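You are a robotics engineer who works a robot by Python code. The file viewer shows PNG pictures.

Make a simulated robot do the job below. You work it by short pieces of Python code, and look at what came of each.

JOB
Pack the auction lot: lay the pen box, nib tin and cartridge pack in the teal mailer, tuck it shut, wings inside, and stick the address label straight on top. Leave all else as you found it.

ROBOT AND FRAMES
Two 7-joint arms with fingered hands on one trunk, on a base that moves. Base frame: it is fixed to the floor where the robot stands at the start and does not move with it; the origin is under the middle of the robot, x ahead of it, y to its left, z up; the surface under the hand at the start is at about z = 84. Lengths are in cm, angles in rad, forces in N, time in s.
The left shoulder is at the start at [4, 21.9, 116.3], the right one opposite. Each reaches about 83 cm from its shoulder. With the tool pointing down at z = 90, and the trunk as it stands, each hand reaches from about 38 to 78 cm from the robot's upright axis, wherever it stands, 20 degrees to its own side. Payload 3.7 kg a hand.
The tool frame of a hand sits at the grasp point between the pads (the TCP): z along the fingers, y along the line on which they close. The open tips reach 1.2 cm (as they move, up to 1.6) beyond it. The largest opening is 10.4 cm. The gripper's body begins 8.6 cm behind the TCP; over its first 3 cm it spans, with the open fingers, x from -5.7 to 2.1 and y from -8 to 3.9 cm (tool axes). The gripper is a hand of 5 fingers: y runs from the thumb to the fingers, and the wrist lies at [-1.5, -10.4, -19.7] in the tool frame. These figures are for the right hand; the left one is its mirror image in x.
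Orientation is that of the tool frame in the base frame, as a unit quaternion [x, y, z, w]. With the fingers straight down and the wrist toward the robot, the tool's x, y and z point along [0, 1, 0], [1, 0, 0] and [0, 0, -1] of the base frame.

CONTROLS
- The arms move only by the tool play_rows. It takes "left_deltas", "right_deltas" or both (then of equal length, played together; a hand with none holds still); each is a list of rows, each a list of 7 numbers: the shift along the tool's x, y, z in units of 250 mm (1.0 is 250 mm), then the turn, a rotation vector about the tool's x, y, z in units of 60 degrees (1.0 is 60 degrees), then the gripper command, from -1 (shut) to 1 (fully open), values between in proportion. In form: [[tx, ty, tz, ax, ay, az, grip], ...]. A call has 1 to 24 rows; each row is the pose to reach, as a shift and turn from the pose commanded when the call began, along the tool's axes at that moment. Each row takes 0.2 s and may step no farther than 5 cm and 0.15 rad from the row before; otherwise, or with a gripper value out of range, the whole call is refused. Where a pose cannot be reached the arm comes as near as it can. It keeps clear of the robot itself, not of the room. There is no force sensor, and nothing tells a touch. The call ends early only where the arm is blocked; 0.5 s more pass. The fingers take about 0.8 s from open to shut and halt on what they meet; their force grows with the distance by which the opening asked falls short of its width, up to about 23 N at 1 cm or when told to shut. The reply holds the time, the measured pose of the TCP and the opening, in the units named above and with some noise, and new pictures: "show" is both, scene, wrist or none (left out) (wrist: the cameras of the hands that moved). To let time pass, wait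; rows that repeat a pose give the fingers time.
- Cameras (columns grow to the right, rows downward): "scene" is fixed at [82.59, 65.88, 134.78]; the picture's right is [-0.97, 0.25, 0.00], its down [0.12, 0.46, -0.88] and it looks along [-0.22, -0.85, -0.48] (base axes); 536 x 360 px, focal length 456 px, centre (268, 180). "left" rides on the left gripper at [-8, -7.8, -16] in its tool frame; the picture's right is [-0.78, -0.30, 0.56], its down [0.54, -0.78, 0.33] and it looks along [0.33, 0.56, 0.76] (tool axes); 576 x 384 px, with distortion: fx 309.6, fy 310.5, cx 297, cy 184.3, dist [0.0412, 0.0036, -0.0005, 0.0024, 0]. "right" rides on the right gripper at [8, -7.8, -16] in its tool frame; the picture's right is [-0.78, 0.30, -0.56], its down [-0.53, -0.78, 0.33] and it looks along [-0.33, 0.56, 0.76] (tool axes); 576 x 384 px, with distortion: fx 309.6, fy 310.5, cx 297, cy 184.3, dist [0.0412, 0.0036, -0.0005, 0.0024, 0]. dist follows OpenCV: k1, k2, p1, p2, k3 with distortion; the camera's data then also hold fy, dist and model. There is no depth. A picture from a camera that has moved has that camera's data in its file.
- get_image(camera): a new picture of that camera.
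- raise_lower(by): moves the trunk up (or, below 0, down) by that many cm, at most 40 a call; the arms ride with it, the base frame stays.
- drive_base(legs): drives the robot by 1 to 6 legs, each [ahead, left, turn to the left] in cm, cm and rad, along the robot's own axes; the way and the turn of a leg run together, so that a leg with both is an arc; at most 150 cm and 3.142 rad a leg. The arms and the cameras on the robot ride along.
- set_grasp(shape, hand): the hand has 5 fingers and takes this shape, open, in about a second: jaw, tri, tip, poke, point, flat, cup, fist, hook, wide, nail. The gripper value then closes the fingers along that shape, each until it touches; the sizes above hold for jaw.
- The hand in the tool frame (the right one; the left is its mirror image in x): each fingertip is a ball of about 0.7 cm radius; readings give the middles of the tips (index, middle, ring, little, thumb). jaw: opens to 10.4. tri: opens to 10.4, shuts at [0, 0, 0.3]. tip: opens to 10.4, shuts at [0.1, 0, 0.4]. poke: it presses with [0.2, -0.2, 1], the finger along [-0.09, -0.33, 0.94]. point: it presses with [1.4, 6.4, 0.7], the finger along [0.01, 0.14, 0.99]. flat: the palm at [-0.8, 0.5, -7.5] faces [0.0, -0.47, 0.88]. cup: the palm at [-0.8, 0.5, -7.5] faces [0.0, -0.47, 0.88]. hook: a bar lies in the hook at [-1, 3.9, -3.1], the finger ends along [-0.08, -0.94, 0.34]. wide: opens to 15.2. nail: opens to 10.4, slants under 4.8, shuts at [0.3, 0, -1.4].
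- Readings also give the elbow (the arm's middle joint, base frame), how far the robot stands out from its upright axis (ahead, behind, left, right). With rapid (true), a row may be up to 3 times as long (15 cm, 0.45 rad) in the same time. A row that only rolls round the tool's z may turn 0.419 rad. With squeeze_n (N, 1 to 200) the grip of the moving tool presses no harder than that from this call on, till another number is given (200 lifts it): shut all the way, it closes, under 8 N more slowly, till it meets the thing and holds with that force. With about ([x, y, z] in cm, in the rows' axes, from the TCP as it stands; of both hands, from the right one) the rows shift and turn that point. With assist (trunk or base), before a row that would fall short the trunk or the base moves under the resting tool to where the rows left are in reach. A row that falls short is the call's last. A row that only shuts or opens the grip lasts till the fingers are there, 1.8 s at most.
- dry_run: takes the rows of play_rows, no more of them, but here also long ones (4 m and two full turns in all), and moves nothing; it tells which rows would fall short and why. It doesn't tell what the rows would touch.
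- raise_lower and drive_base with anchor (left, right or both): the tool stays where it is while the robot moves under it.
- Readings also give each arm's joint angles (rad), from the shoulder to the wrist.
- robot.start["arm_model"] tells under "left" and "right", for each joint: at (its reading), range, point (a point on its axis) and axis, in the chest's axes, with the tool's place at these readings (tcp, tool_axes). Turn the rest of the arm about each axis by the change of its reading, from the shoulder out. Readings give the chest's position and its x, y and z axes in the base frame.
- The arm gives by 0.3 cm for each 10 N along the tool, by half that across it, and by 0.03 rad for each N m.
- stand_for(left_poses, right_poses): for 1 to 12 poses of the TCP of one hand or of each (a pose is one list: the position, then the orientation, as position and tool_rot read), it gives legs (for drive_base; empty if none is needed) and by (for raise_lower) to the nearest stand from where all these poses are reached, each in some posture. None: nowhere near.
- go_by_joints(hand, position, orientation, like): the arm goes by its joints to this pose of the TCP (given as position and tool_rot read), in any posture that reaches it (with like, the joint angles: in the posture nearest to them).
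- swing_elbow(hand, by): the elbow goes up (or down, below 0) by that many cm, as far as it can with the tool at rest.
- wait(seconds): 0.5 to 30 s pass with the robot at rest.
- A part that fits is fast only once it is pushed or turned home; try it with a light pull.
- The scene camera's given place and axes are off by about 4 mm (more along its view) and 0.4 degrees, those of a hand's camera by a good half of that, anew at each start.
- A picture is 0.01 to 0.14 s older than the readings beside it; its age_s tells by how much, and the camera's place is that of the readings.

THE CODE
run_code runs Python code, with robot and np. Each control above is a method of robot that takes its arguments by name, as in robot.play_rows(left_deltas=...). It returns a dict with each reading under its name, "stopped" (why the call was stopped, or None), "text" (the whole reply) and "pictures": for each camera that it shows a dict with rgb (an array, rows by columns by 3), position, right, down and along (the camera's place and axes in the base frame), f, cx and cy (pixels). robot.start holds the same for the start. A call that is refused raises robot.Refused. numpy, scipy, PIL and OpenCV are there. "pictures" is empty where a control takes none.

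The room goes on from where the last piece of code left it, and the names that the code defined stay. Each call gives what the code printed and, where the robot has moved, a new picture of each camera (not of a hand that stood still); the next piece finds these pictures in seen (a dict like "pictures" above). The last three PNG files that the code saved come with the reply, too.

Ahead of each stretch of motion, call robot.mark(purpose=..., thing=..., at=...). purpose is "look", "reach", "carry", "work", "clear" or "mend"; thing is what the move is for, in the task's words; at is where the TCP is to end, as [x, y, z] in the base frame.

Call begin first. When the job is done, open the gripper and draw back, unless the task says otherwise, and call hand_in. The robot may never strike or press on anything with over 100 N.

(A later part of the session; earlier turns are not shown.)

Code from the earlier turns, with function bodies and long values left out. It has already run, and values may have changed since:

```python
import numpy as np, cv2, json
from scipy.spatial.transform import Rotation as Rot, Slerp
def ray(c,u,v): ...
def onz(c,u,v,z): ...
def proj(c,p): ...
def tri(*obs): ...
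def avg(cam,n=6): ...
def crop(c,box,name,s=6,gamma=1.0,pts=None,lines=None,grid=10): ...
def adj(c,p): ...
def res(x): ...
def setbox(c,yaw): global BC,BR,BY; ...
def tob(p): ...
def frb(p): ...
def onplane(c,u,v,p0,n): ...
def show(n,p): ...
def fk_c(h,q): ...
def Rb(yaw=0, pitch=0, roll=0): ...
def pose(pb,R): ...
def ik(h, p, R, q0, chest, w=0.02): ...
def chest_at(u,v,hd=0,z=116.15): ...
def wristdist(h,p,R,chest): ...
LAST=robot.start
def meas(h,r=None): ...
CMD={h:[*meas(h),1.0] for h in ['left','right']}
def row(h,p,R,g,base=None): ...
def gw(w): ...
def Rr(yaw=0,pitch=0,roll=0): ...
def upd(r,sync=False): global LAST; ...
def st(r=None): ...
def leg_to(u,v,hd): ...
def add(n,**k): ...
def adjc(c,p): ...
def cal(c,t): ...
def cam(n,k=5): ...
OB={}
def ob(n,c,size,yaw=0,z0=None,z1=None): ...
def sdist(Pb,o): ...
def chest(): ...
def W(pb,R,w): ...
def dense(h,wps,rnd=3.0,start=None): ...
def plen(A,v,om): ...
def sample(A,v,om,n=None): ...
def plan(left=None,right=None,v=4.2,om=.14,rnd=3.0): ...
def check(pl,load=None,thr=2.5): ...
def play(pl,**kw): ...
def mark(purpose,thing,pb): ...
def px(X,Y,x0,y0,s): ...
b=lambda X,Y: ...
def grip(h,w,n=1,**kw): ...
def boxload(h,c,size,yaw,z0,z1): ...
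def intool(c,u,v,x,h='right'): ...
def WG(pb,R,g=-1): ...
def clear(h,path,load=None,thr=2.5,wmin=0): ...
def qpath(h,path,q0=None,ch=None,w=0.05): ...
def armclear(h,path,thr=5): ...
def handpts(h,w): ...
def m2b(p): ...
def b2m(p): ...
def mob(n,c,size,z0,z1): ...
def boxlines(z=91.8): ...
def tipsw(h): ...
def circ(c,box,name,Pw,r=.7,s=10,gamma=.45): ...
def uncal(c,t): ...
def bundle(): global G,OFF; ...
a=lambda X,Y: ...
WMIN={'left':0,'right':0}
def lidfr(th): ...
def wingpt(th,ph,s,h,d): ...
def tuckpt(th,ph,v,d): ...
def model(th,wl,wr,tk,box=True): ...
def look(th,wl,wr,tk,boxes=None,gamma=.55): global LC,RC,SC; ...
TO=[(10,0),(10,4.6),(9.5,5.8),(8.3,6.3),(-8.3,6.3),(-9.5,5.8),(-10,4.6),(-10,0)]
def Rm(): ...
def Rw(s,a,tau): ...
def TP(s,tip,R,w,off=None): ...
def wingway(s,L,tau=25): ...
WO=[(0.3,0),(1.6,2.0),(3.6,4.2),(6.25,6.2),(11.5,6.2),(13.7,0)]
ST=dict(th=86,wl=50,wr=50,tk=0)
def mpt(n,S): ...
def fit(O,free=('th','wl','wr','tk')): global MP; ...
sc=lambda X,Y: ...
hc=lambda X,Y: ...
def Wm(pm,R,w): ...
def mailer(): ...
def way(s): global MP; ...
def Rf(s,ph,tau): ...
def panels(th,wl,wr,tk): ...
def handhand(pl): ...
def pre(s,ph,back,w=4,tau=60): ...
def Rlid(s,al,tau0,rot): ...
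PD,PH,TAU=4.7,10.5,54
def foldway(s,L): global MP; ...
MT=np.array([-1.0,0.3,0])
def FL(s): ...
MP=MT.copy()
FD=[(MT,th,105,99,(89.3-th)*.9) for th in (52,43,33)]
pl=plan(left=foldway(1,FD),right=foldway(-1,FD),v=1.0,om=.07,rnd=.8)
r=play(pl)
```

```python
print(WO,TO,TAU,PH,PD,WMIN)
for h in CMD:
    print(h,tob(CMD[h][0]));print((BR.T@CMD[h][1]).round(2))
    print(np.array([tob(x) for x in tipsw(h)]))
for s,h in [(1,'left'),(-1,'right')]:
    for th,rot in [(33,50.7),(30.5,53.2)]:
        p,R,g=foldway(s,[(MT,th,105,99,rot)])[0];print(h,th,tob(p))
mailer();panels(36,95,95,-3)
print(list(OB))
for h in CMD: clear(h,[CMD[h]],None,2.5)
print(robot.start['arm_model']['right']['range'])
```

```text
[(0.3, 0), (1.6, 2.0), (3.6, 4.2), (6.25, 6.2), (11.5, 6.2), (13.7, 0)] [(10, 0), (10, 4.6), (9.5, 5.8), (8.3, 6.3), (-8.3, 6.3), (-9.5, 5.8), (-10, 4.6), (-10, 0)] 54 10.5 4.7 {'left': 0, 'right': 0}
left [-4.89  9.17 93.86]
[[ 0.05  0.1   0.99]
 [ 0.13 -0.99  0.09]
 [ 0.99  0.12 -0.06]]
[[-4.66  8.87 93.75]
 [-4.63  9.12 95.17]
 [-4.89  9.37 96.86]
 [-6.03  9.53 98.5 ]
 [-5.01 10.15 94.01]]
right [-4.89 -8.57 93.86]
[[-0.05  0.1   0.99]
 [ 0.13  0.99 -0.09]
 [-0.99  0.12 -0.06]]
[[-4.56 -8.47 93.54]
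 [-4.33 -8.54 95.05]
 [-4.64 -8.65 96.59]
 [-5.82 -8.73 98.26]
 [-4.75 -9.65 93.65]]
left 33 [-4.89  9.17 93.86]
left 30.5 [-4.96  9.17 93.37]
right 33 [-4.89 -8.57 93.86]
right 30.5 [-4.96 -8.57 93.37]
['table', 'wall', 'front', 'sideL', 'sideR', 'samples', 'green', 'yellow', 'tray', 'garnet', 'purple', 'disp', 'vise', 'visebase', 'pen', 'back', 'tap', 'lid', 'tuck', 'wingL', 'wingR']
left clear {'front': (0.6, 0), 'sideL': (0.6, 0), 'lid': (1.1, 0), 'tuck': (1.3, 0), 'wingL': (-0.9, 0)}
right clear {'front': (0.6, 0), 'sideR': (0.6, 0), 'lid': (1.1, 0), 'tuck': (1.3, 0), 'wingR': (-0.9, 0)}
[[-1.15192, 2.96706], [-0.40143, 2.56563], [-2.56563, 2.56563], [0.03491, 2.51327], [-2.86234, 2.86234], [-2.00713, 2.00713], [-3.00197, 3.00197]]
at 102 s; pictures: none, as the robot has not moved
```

```python
ROLL=12
def Fpose(th,ph,r=9.0,d=5.0,v=0.0,press=0.0,roll=ROLL,tp=0.0):
    # middle finger tip on lid at r, thumb on flap at d; returns table-frame TCP, R, w
    o,e,n=lidfr(th);f=o+e*r+n*(.85-press)
    fr=np.radians(ph);nf=n*np.cos(fr)+e*np.sin(fr)
    t=tuckpt(th,ph,0,d)+nf*(.85-tp)
    dd=f-t;L=np.hypot(dd[0],dd[2]);ang=np.degrees(np.arctan2(dd[2],dd[0]))
    rr=np.radians(roll);df=.4*np.cos(rr)+1.1*np.sin(rr);dt=.2*np.cos(rr)
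    Ly=np.sqrt(L*L-(df-dt)**2);pitch=ang+np.degrees(np.arctan2(df-dt,Ly))
    R=Rb(MP[2],pitch,roll);w=Ly-1.4
    t=t+[0,v,0];p=tob(frb(m2b(t))-R@np.array([0,-Ly/2,.2]))
    return p,R,w,pitch
for th,ph in [(36,-3),(33,10),(31,30),(29,60),(28,90),(27,113)]:
    p,R,w,pi=Fpose(th,ph);print(th,ph,p,round(w,1),round(pi,1))
p0=tob(CMD['right'][0]);R0=CMD['right'][1]
pF,RF,wF,_=Fpose(36,-3,press=-1.2,tp=-1.2)
def sl(Ra,Rb_,t): return Slerp([0,1],Rot.from_matrix([Ra,Rb_]))(t).as_matrix()
wp=[W(p0+[-3,-.5,.2],R0,2.2),W(p0+[-6,-3,.8],sl(R0,RF,.08),2.2),W([-11.5,-16,99],sl(R0,RF,.35),3),W([-9.5,-14,107],sl(R0,RF,.65),6),W([-5.5,-4,107.5],sl(R0,RF,.95),wF),W(pF,RF,wF)]
keep=list(CMD['right']);CMD['right'][2]=gw(2.2)
pl=plan(right=wp,rnd=2.0);check(pl,thr=2.0);armclear('right',pl['right'])
print(qpath('right',pl['right']).round(2))
handhand({'left':[CMD['left']]*len(pl['right']),'right':pl['right']})
CMD['right']=keep
```

```text
36 -3 [ -4.35   0.26 101.39] 9.0 -35.1
33 10 [ -5.23   0.26 100.39] 9.2 -25.9
31 30 [-5.89  0.26 99.18] 9.2 -14.4
29 60 [-6.1   0.26 97.45] 8.5 2.0
28 90 [-5.5   0.26 96.17] 7.2 17.5
27 113 [-4.73  0.26 95.5 ] 5.8 29.6
rows 21
right clear {'front': (1.0, 0), 'sideR': (1.0, 0), 'tuck': (0.0, 8), 'wingR': (0.2, 0), 'lid': (1.2, 20)}
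right hand would fall short: row 3, 4, 5, 6, 7, 8, 9, 10, 11, 12, 13, 14, 15, 16, 17, 18, 19, 20, 21 (row 3: joint 4 at its end (1 is at the shoulder); short by 0.5 cm and 0.035 rad; another posture of the arm reaches the last pose; with assist the robot looks for a place from which the rows are in reach)
right 
right arm {'tuck': (-0.3, 19)} ikerr 13.52 elbow end [-15.92 -25.72 108.7 ] q [ 1.27  0.22 -0.86  1.47  1.21 -1.98  1.17]
[[  0.6    0.97  -1.42   2.31  -0.99  -0.82   0.33   0.    28.34 -34.97 -45.51 100.6 ]
 [  0.55   1.02  -1.43   2.43  -0.93  -0.93   0.3    0.    25.21 -36.32 -46.4  101.14]
 [  0.05   0.91  -0.89   2.48  -0.78  -0.79   0.05   0.9   22.51 -43.81 -44.53  95.96]
 [ -0.35   0.35  -0.33   2.48  -0.14  -0.57  -0.87   2.57  20.6  -54.7  -30.71  87.67]
 [ -0.39  -0.13  -0.14   2.48   0.24  -0.71  -1.49   4.17  19.03 -56.38 -15.95  86.75]
 [ -0.29  -0.37  -0.15   2.48  -0.    -0.92  -1.46   5.51  17.92 -52.89  -8.69  87.77]
 [  0.06  -0.37  -0.2    2.48  -0.31  -1.48  -1.2    5.86  17.37 -42.46  -8.57  87.32]
 [  0.28  -0.37  -0.16   2.48  -0.36  -1.81  -1.12   4.96  17.74 -36.27  -8.64  88.79]
 [  0.4   -0.37  -0.16   2.48  -0.41  -1.98  -1.04   3.37  19.24 -32.92  -8.63  90.24]
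 [  0.41  -0.37  -0.2    2.48  -0.47  -1.98  -0.94   2.38  21.39 -32.64  -8.56  90.41]
 [  0.43  -0.37  -0.21   2.48  -0.51  -1.98  -0.85   3.39  23.98 -32.32  -8.53  90.6 ]
 [  0.45  -0.37  -0.22   2.47  -0.53  -1.98  -0.76   5.4   26.81 -31.78  -8.51  90.9 ]
 [  0.49  -0.37  -0.22   2.41  -0.55  -1.98  -0.65   7.44  29.78 -30.75  -8.52  91.51]
 [  0.51  -0.37  -0.22   2.33  -0.54  -1.98  -0.51   8.91  32.88 -30.1   -8.51  91.93]
 [  0.54  -0.37  -0.21   2.25  -0.49  -1.98  -0.37  10.27  35.92 -29.4   -8.52  92.39]
 [  0.58  -0.37  -0.19   2.17  -0.42  -1.98  -0.21  11.55  38.82 -28.55  -8.56  93.  ]
 [  0.62  -0.37  -0.16   2.07  -0.33  -1.98  -0.05  12.67  41.56 -27.47  -8.61  93.82]
 [  0.68  -0.37  -0.12   1.95  -0.2   -1.98   0.13  13.52  44.13 -26.08  -8.69  95.  ]
 [  0.75  -0.37  -0.09   1.75  -0.08  -1.98   0.3   12.51  46.28 -24.68  -8.74  96.38]
 [  0.81  -0.37  -0.08   1.58  -0.02  -1.98   0.38  11.07  47.5  -23.54  -8.75  97.66]
 [  1.27   0.22  -0.86   1.47   1.21  -1.98   1.17   0.    48.06 -15.92 -25.72 108.7 ]]
hand-hand (np.float64(7.2), 20)
at 102 s; pictures: scene
```

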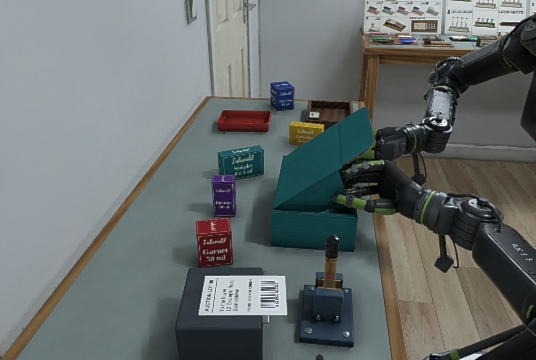

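```python
def ang_of(R):
    from scipy.optimize import least_squares
    s=least_squares(lambda x:Rot.from_matrix(Rb(*x).T@R).as_rotvec(),[80,0,-70]);return s.x.round(1)
print(ang_of(R0))
pF,RF,wF,pi=Fpose(36,25,r=9.5,press=-.3,tp=0);print(pF,wF,pi)
keep=list(CMD['right']);CMD['right'][2]=gw(2.0)
wp=[W(p0+[-3.6,-.3,.2],R0,2.0),W([-9.3,-14,95],Rb(98,-7,-80),2.0),W([-6,-18.5,99],Rb(85,-8,-58),3),W([-3.5,-14,105.5],Rb(50,-10,-15),6),W([-4.5,-4,106],Rb(8,-20,10),wF),W(pF+[-.3,0,3.5],RF,wF)]
pl=plan(right=wp,rnd=1.6);check(pl,thr=2.0);armclear('right',pl['right'])
print(qpath('right',pl['right']).round(2))
handhand({'left':[CMD['left']]*len(pl['right']),'right':pl['right']})
CMD['right']=keep
```

```text
[ 84.3   7.  -86.3]
[ -5.26   0.26 100.7 ] 8.791215084288725 -19.47030494743004
rows 24
right clear {'front': (1.0, 0), 'sideR': (1.0, 0), 'wingR': (-0.1, 0), 'tuck': (0.4, 23)}
every row is in reach
right 
right arm {} ikerr 0.0 elbow end [-17.27 -32.96 120.08] q [ 1.68  0.47 -1.41  1.8   1.45 -1.51  1.44]
[[  0.6    0.97  -1.42   2.31  -0.99  -0.82   0.32   0.    28.41 -34.89 -45.39 100.46]
 [  0.62   1.09  -1.44   2.38  -0.96  -0.74   0.31   0.    26.37 -36.47 -47.61 103.28]
 [  0.69   1.23  -1.44   2.41  -0.87  -0.56   0.29   0.    25.57 -38.08 -49.69 107.19]
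 [  0.82   1.36  -1.46   2.43  -0.66  -0.38   0.19   0.    25.1  -39.7  -51.01 110.81]
 [  1.03   1.38  -1.54   2.47  -0.19  -0.44  -0.06   0.    24.1  -39.27 -51.18 112.48]
 [  1.2    1.38  -1.57   2.48   0.22  -0.52  -0.25   0.    23.83 -38.66 -51.17 113.67]
 [  1.34   1.36  -1.56   2.46   0.55  -0.63  -0.37   0.    24.37 -37.74 -51.   114.59]
 [  1.41   1.29  -1.53   2.44   0.72  -0.78  -0.33   0.    24.88 -35.71 -50.38 115.01]
 [  1.47   1.22  -1.49   2.41   0.84  -0.91  -0.24   0.    25.67 -33.36 -49.47 115.47]
 [  1.53   1.14  -1.46   2.36   0.95  -1.02  -0.15   0.    26.95 -31.14 -48.4  116.12]
 [  1.57   1.07  -1.44   2.3    1.06  -1.12  -0.07   0.    28.63 -29.14 -47.22 116.88]
 [  1.61   1.    -1.42   2.23   1.16  -1.21   0.     0.    30.61 -27.38 -45.98 117.68]
 [  1.65   0.93  -1.4    2.14   1.26  -1.28   0.07   0.    32.79 -25.85 -44.73 118.45]
 [  1.67   0.87  -1.39   2.05   1.35  -1.34   0.14   0.    35.1  -24.53 -43.48 119.16]
 [  1.69   0.82  -1.38   1.97   1.41  -1.4    0.22   0.    37.14 -23.37 -42.25 119.74]
 [  1.7    0.77  -1.39   1.93   1.42  -1.43   0.36   0.    38.01 -22.37 -41.1  120.01]
 [  1.7    0.73  -1.39   1.9    1.44  -1.46   0.5    0.    38.83 -21.48 -40.   120.23]
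 [  1.7    0.68  -1.39   1.86   1.45  -1.48   0.63   0.    39.63 -20.7  -38.93 120.4 ]
 [  1.71   0.65  -1.39   1.83   1.47  -1.5    0.77   0.    40.4  -20.02 -37.93 120.51]
 [  1.7    0.61  -1.39   1.8    1.49  -1.51   0.9    0.    41.11 -19.43 -36.98 120.58]
 [  1.7    0.58  -1.38   1.77   1.51  -1.53   1.04   0.    41.75 -18.91 -36.11 120.58]
 [  1.7    0.54  -1.39   1.76   1.52  -1.53   1.19   0.    42.   -18.32 -35.07 120.48]
 [  1.68   0.49  -1.4    1.79   1.47  -1.52   1.36   0.    41.38 -17.59 -33.66 120.2 ]
 [  1.68   0.47  -1.41   1.8    1.45  -1.51   1.44   0.    41.16 -17.27 -32.96 120.08]]
hand-hand (np.float64(7.0), 23)
at 102 s; pictures: scene
```

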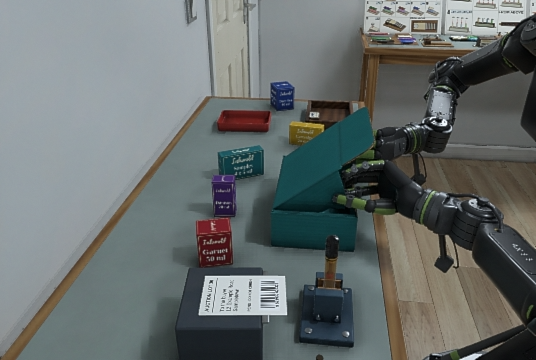

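```python
mark('clear','right wing of the mailer',p0+[-3.8,-.3,.2])
grip('right',2.0)
pl=plan(right=[W(p0+[-3.8,-.3,.2],R0,2.0)]);play(pl)
look(36,102,92,-3)
```

```text
t 103.8 stopped None
left box [-5.06  9.31 93.99] err [-0.18  0.14  0.13] ang 0.2 w 0.03 elbow [-33.56  46.11  98.54] q [ 0.6   0.86 -1.38  2.25 -0.92 -0.81  0.24]
right box [-4.85 -8.52 93.96] err [0.03 0.05 0.1 ] ang 0.1 w 2.61 elbow [-33.94 -44.89 100.5 ] q [ 0.63  0.95 -1.41  2.27 -0.96 -0.79  0.33]
base [-49.84   1.25   0.  ] -0.1 chest z 116.51
t 104.9 stopped None
left box [-5.1   9.37 93.87] err [-0.21  0.2   0.01] ang 0.1 w 0.03 elbow [-33.56  46.11  98.54] q [ 0.6   0.86 -1.38  2.26 -0.91 -0.81  0.23]
right box [-8.79 -8.78 94.1 ] err [-0.1   0.09  0.04] ang 0.2 w 2.08 elbow [-35.07 -45.8  100.71] q [ 0.58  0.99 -1.46  2.37 -1.03 -0.86  0.3 ]
base [-49.84   1.24   0.  ] -0.1 chest z 116.38
at 105 s; pictures: scene, right, a.png, b.png, c.png
```

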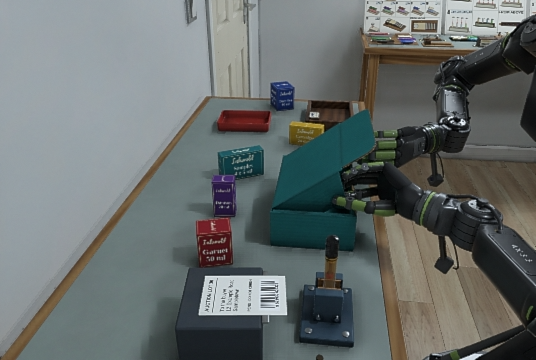

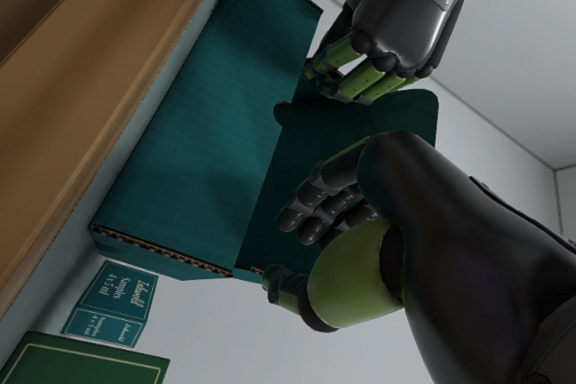

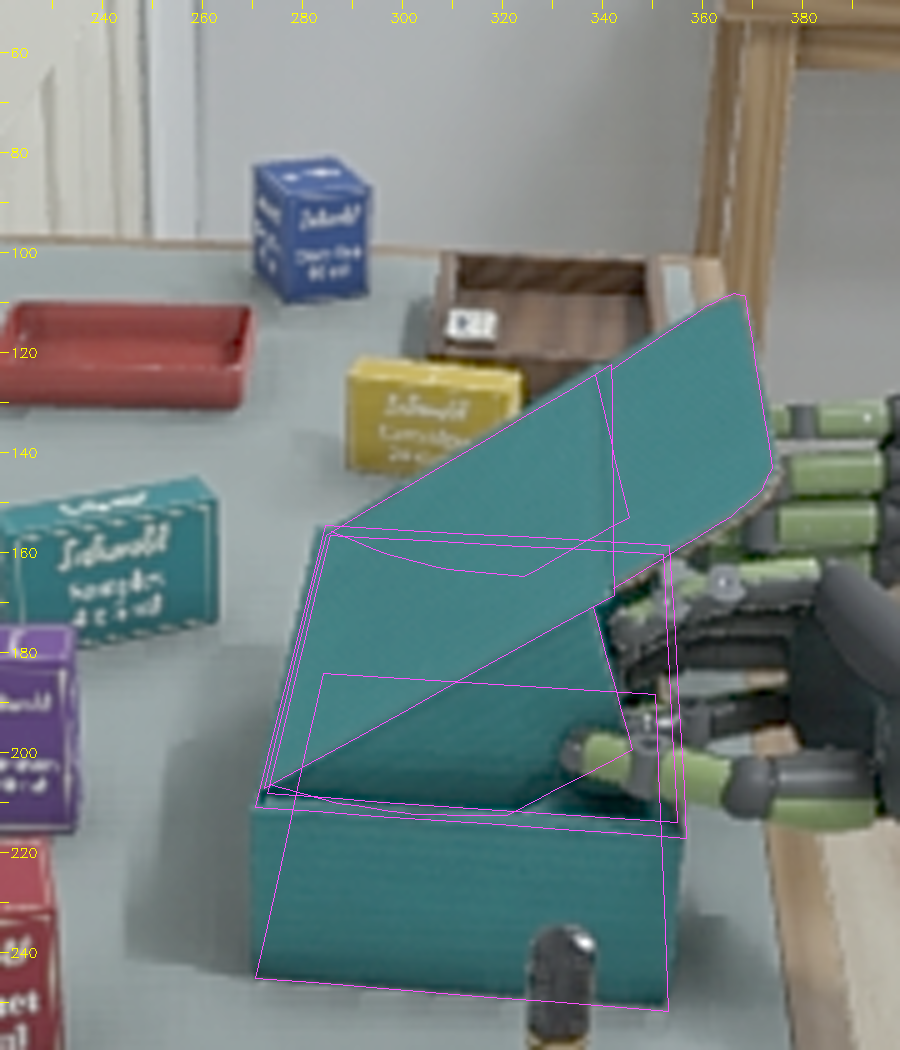

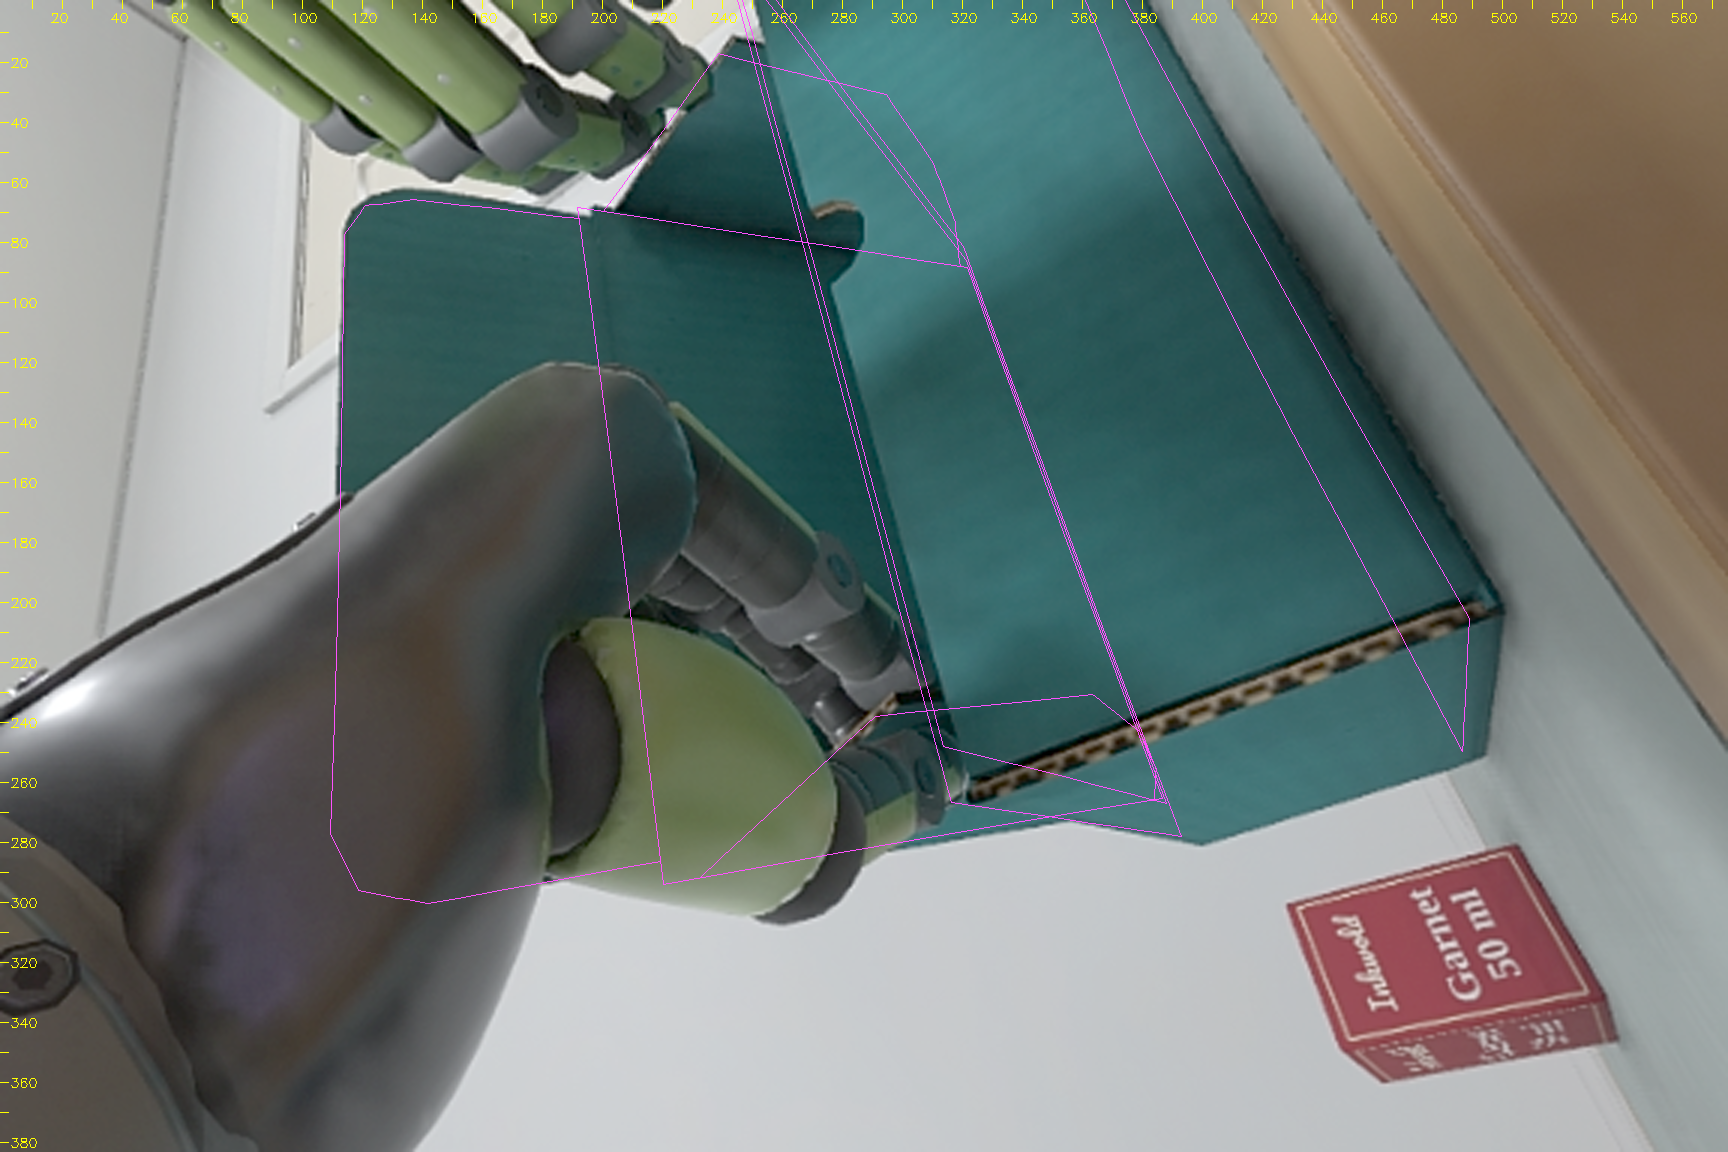

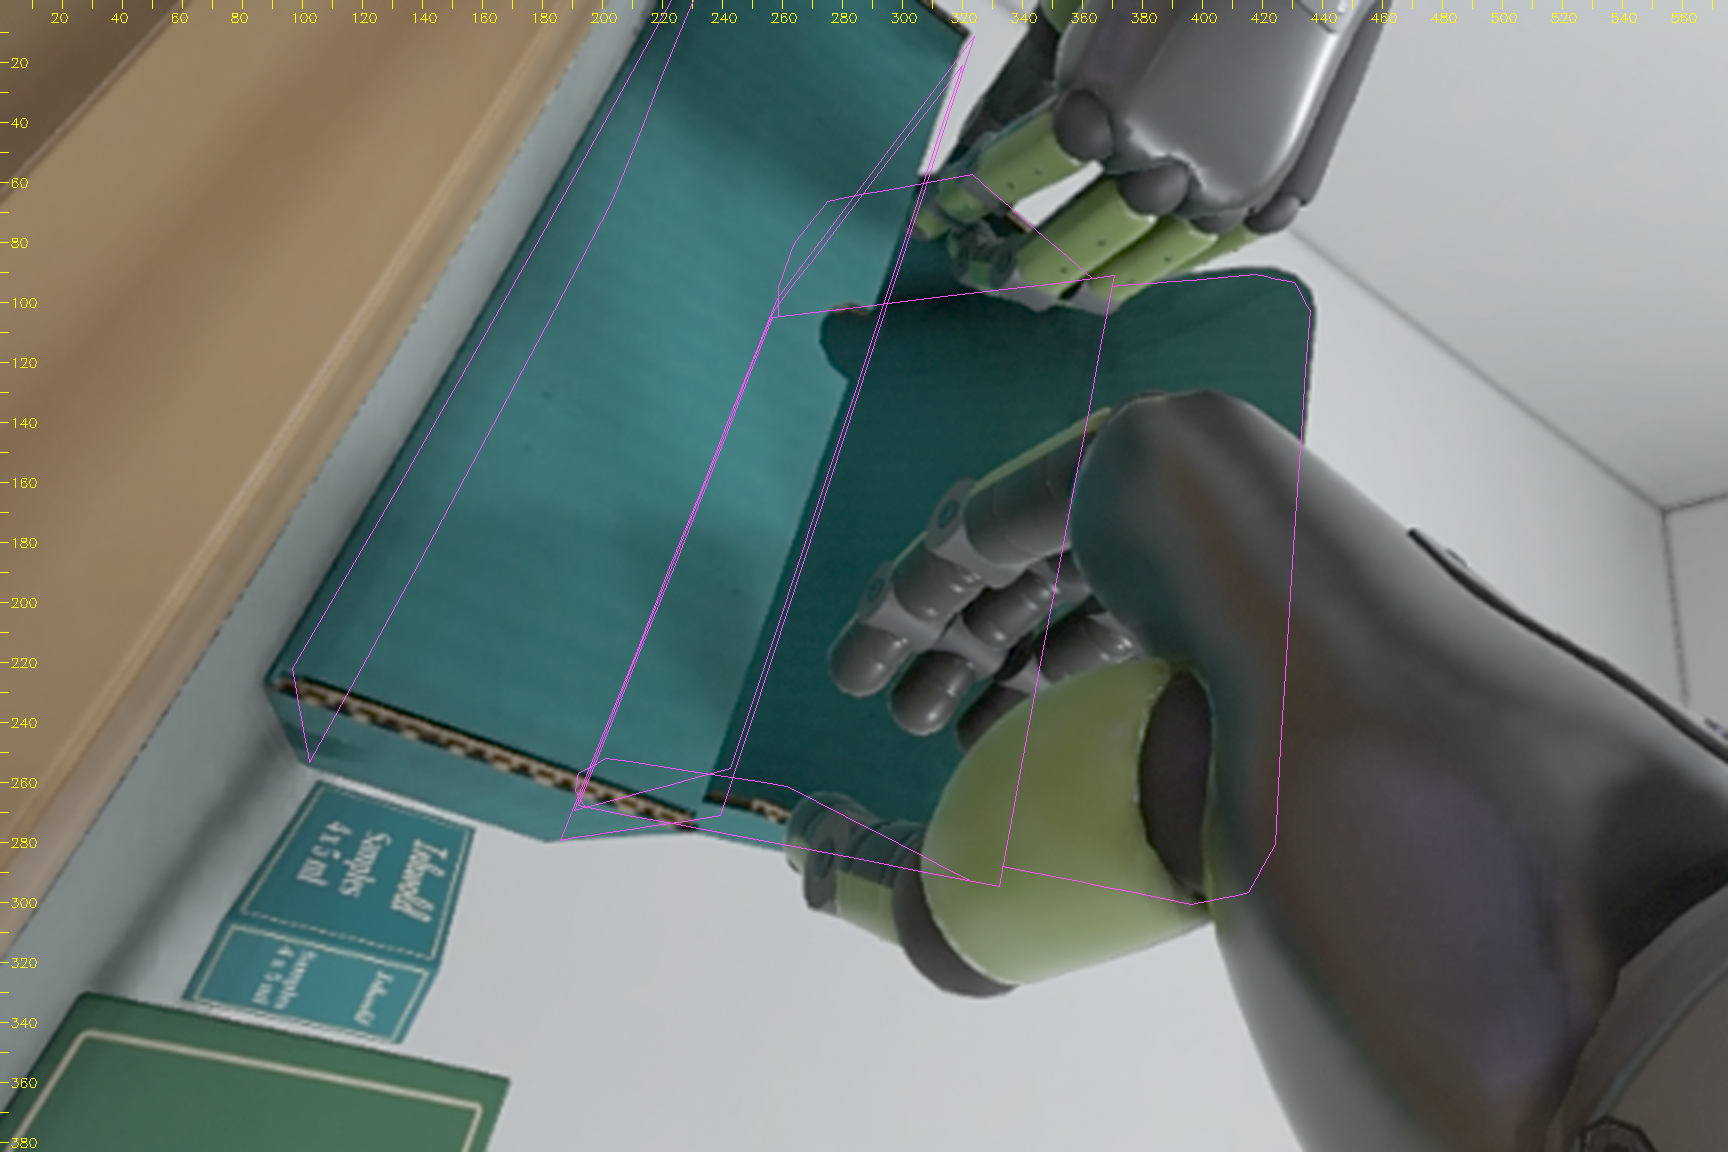

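```python
panels(36,102,92,-3)
wp=[W([-9.0,-14,95],Rb(90,5,-82),2.0),W([-6,-18.5,99],Rb(82,0,-58),3),W([-3.5,-14,105.5],Rb(50,-8,-15),6),W([-4.5,-4,106.3],Rb(8,-20,10),wF),W(pF+[-.3,0,3.9],RF,wF)]
pl=plan(right=wp,rnd=1.6);check(pl,thr=2.0);armclear('right',pl['right'])
print(qpath('right',pl['right'])[:,[3,8]].round(2).T)
```

```text
rows 22
right clear {'front': (1.4, 0), 'sideR': (1.8, 0), 'wingR': (0.7, 0), 'tuck': (0.8, 21)}
every row is in reach
right 
right arm {} ikerr 0.0 elbow end [-17.06 -32.74 119.22] q [ 1.65  0.46 -1.36  1.79  1.43 -1.56  1.43]
[[ 2.39  2.42  2.46  2.48  2.46  2.45  2.42  2.38  2.32  2.24  2.15  2.05  1.98  1.95  1.91  1.87  1.84  1.8   1.77  1.76  1.78  1.79]
 [26.35 25.48 24.14 23.71 24.24 24.6  25.28 26.53 28.24 30.31 32.63 35.1  36.87 37.7  38.56 39.42 40.25 41.04 41.77 42.06 41.47 41.25]]
at 105 s; pictures: scene
```

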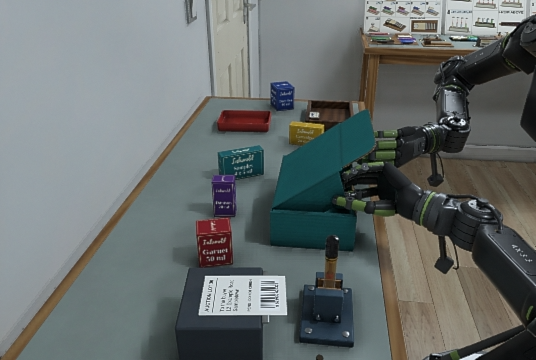

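```python
wp=[W([-8.9,-15,94.6],Rb(91,7,-85),2.0),W([-5,-19,98.5],Rb(84,2,-63),3),W([-3.2,-14,105.5],Rb(50,-8,-15),6),W([-4.5,-4,106.3],Rb(8,-20,10),wF),W(pF+[-.3,0,3.9],RF,wF)]
pl=plan(right=wp,rnd=1.6);check(pl,thr=2.0)
Q=qpath('right',pl['right']);print(Q[:,8].min())
if Q[:,8].min()>24:
    mark('reach','lid and tuck flap of the mailer',pF+[-.3,0,3.9]);play(pl)
    look(36,102,92,-3)
```

```text
rows 22
right clear {'front': (1.3, 0), 'sideR': (1.6, 0), 'wingR': (0.6, 0), 'tuck': (0.8, 21)}
every row is in reach
right 
25.27621504599293
t 109.8 stopped None
left box [-4.87  9.38 93.8 ] err [ 0.01  0.21 -0.06] ang 0.2 w 0.03 elbow [-33.54  46.28  98.3 ] q [ 0.6   0.86 -1.38  2.26 -0.91 -0.81  0.23]
right box [ -5.5    0.24 104.59] err [ 0.06 -0.02 -0.01] ang 0.4 w 8.82 elbow [-17.17 -33.11 120.84] q [ 1.7   0.47 -1.42  1.8   1.46 -1.52  1.45]
base [-49.84   1.24   0.  ] -0.1 chest z 116.34
at 110 s; pictures: scene, right, a.png, b.png, c.png
```

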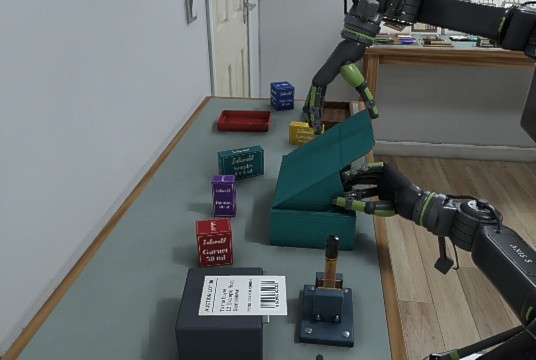

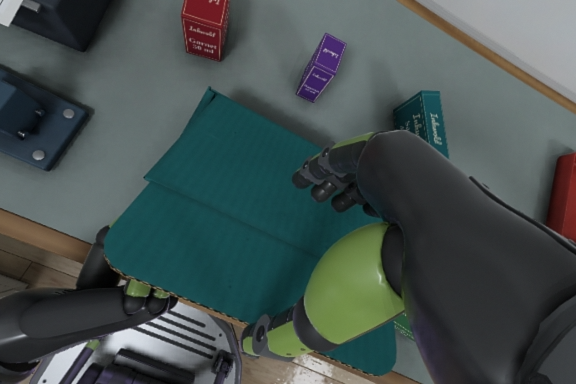

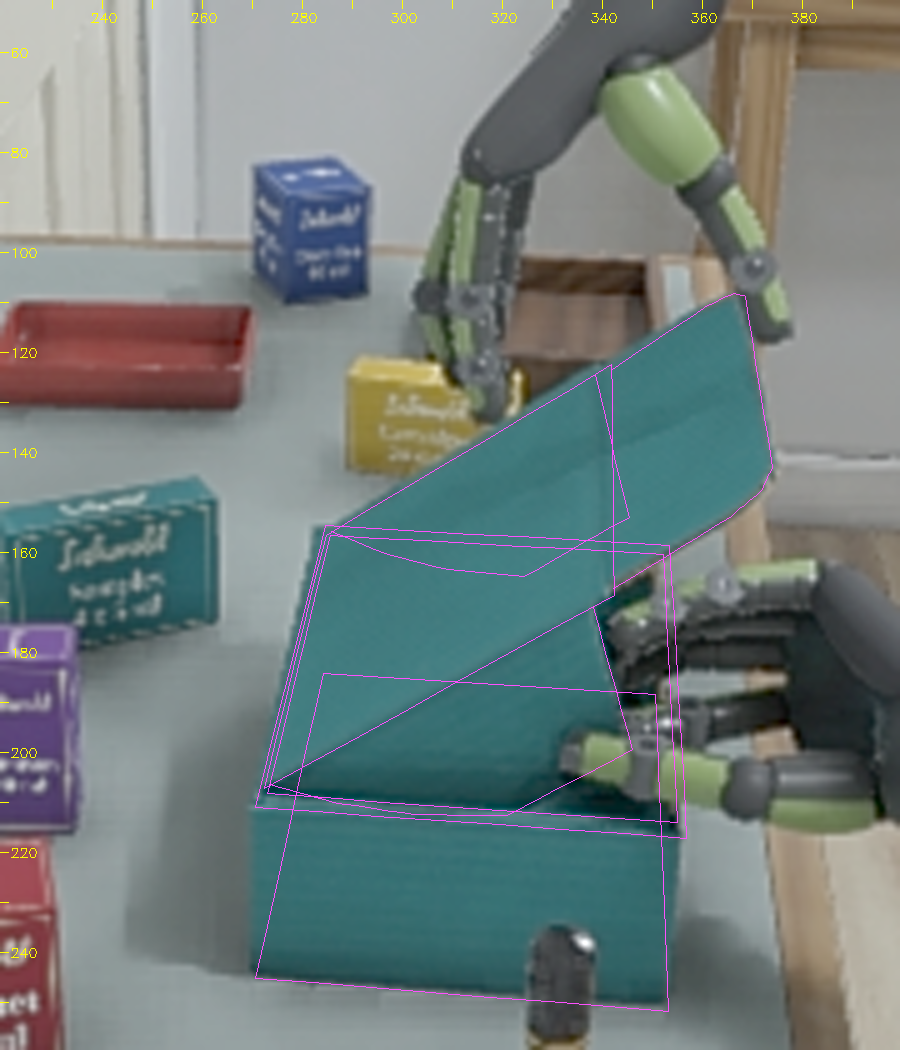

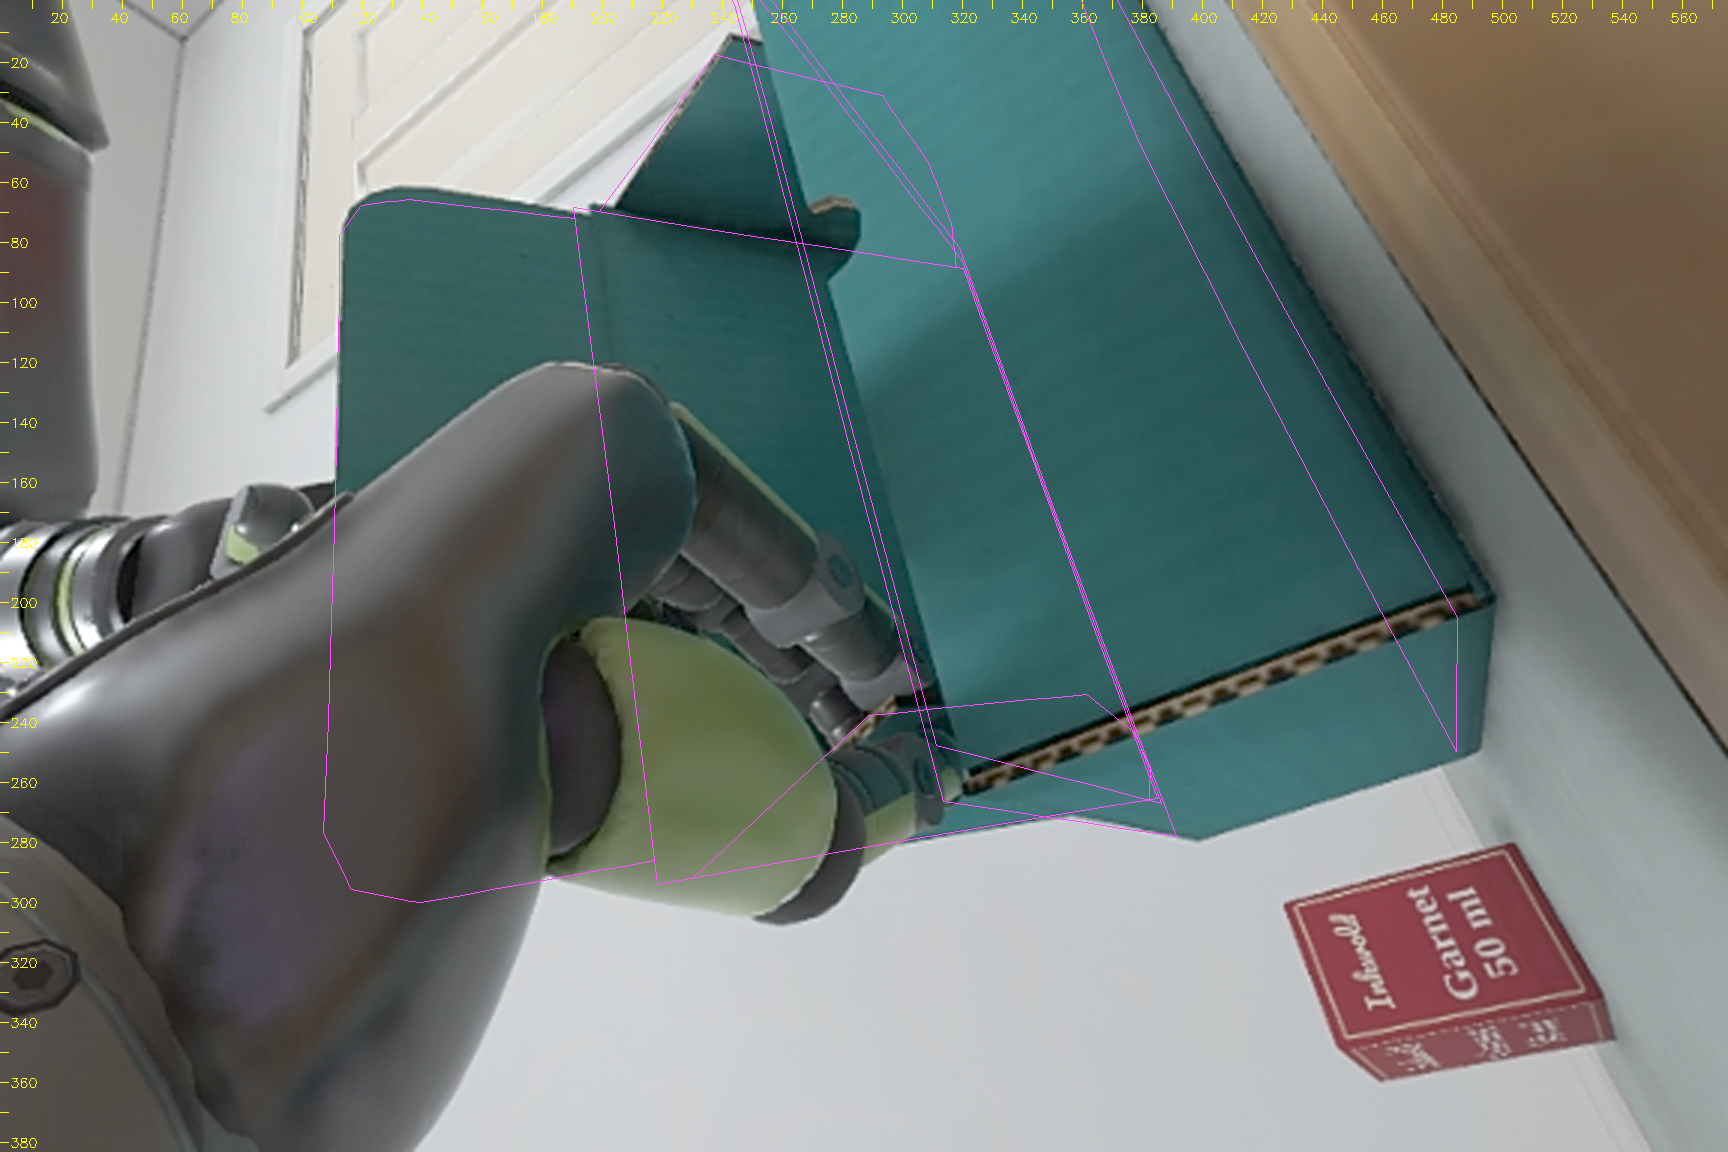

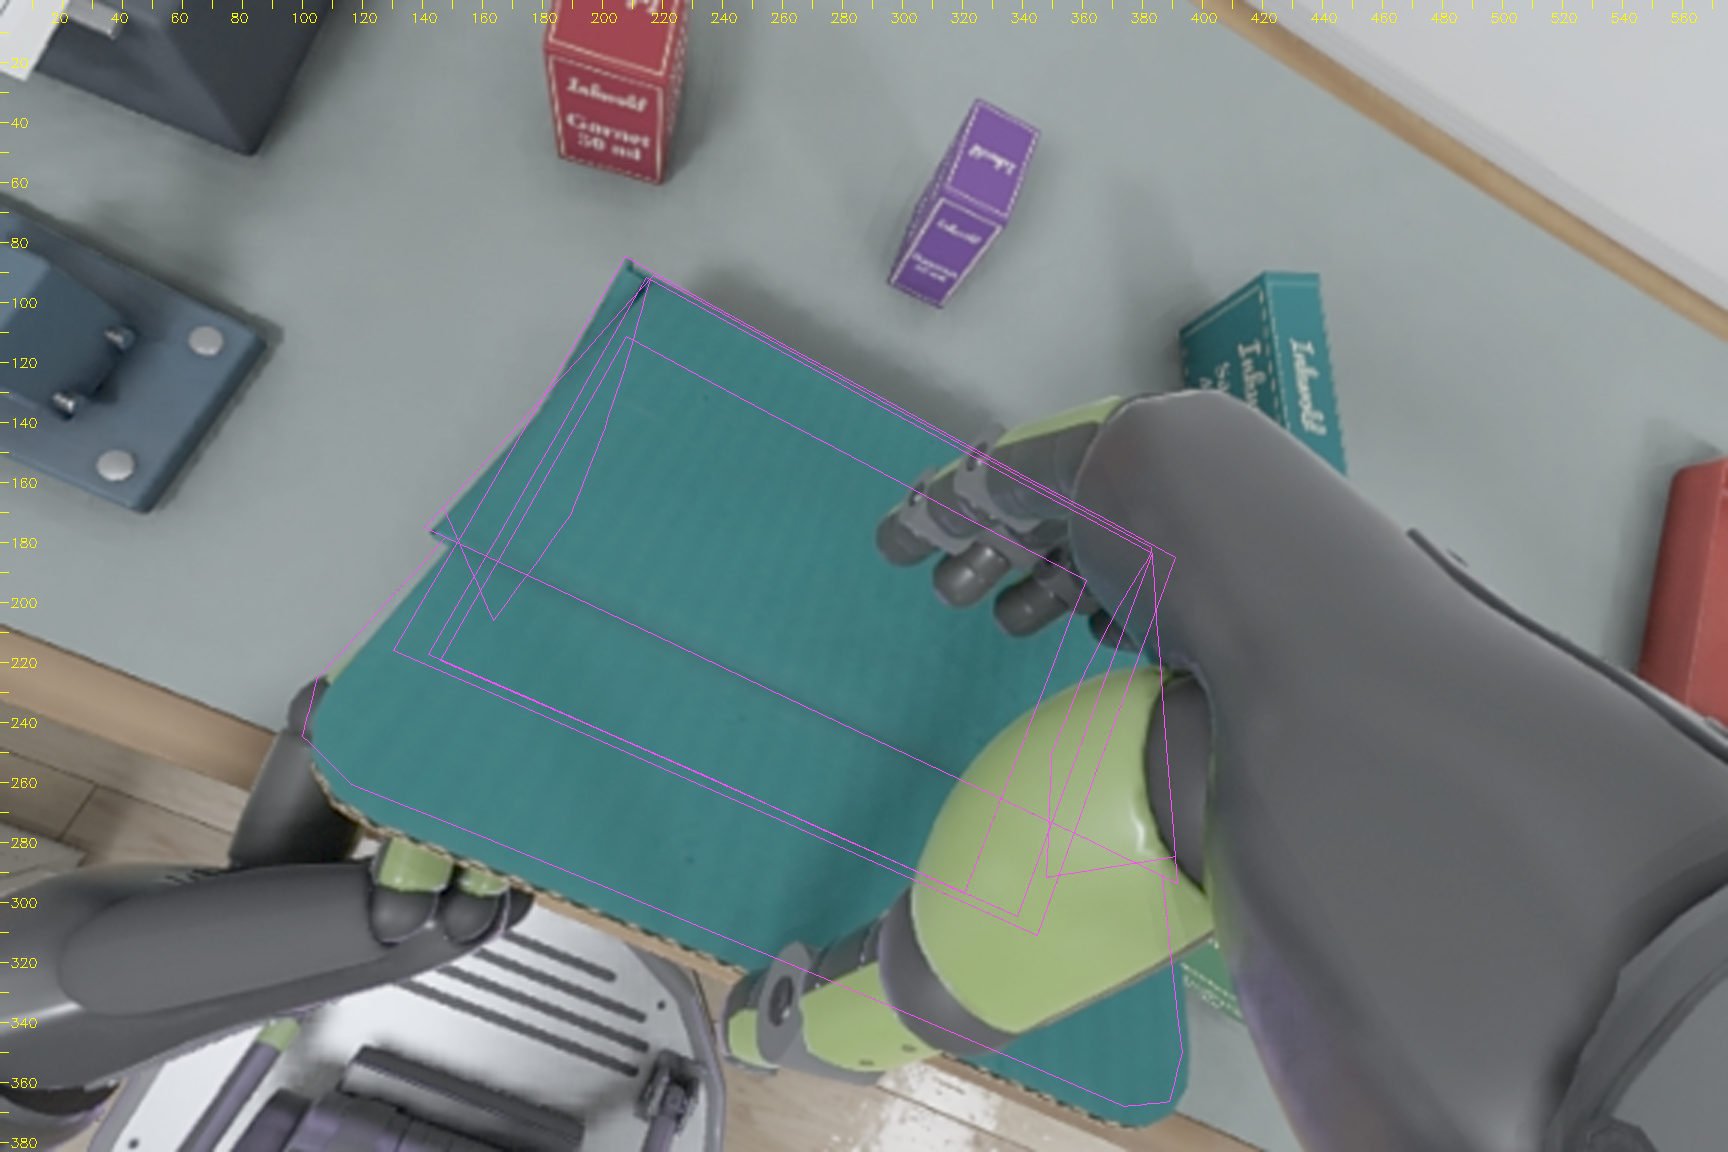

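```python
print(np.array([tob(x) for x in tipsw('right')]));print(np.array(LAST['right_fingertips']))
def thumbc(th,ph,d,v=0,off=.85):
    o,e,n=lidfr(th);fr=np.radians(ph);return tuckpt(th,ph,v,d)+(n*np.cos(fr)+e*np.sin(fr))*off
pF,RF,wF2,pi=Fpose(35.5,25,r=9.5,d=4.8,press=0.05,tp=0);print(pF,wF2,pi)
offT=np.array(LAST['right_fingertips'])[4]
def TH(th,ph,d,R,w): return (frb(m2b(thumbc(th,ph,d)))-R@np.array([0,-w/2-.7,.2]),R,gw(w))
wp=[TH(36,-6,4.8,RF,wF),TH(36,5,4.8,RF,wF),TH(35.8,15,4.8,RF,wF),TH(35.5,25,4.8,RF,wF)]
for w_ in wp: print(tob(w_[0]))
pl=plan(right=wp,v=1.2,rnd=.8);panels(35.5,102,92,25);check(pl,thr=1.5)
clear('left',[CMD['left']],None,2.5);handhand({'left':[CMD['left']]*len(pl['right']),'right':pl['right']})
```

```text
[[ -0.79   1.01 102.59]
 [ -0.86  -0.79 102.28]
 [ -1.    -2.55 102.31]
 [ -0.51  -4.4  103.46]
 [-10.48   0.31 106.01]]
[[ 0.72  5.1   0.47]
 [-1.1   5.15  0.41]
 [-2.83  5.02  0.06]
 [-4.38  5.11 -1.55]
 [-0.03 -5.17  0.33]]
[ -5.32   0.26 100.43] 8.516178734451996 -21.08138968305001
[ -3.55   0.26 102.62]
[ -4.23   0.26 101.97]
[ -4.77   0.26 101.23]
[ -5.19   0.26 100.38]
rows 7
right clear {'lid': (-0.0, 6), 'tuck': (-0.1, 6)}
every row is in reach
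right 
left clear {'front': (0.6, 0), 'sideL': (0.6, 0), 'lid': (1.0, 0), 'tuck': (0.9, 0), 'wingL': (-0.8, 0)}
hand-hand (np.float64(5.0), 6)
at 110 s; pictures: scene
```

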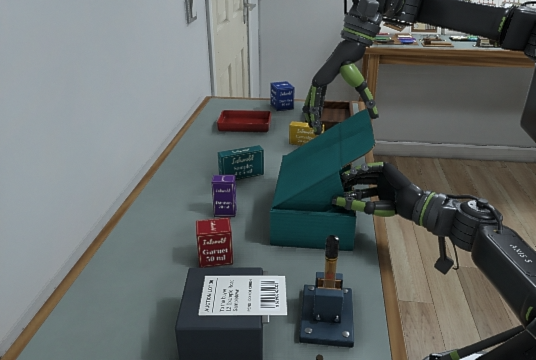

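```python
mark('work','tuck flap of the mailer',tob(wp[-1][0]));play(pl)
print(np.array([tob(x) for x in tipsw('right')]))
look(35.5,102,92,25)
```

```text
t 111.6 stopped None
left box [-5.    9.48 93.61] err [-0.11  0.31 -0.25] ang 0.2 w 0.03 elbow [-33.32  46.16  98.41] q [ 0.6   0.86 -1.38  2.25 -0.92 -0.81  0.23]
right box [ -5.1    0.13 100.48] err [ 0.09 -0.13  0.1 ] ang 0.4 w 8.89 elbow [-16.74 -33.39 118.16] q [ 1.62  0.47 -1.45  1.8   1.41 -1.46  1.44]
base [-49.84   1.24   0.  ] -0.1 chest z 116.34
[[ -0.47   0.92  98.33]
 [ -0.54  -0.87  98.01]
 [ -0.68  -2.64  98.04]
 [ -0.14  -4.49  99.17]
 [-10.28   0.36 102.32]]
at 112 s; pictures: scene, right, a.png, b.png, c.png
```

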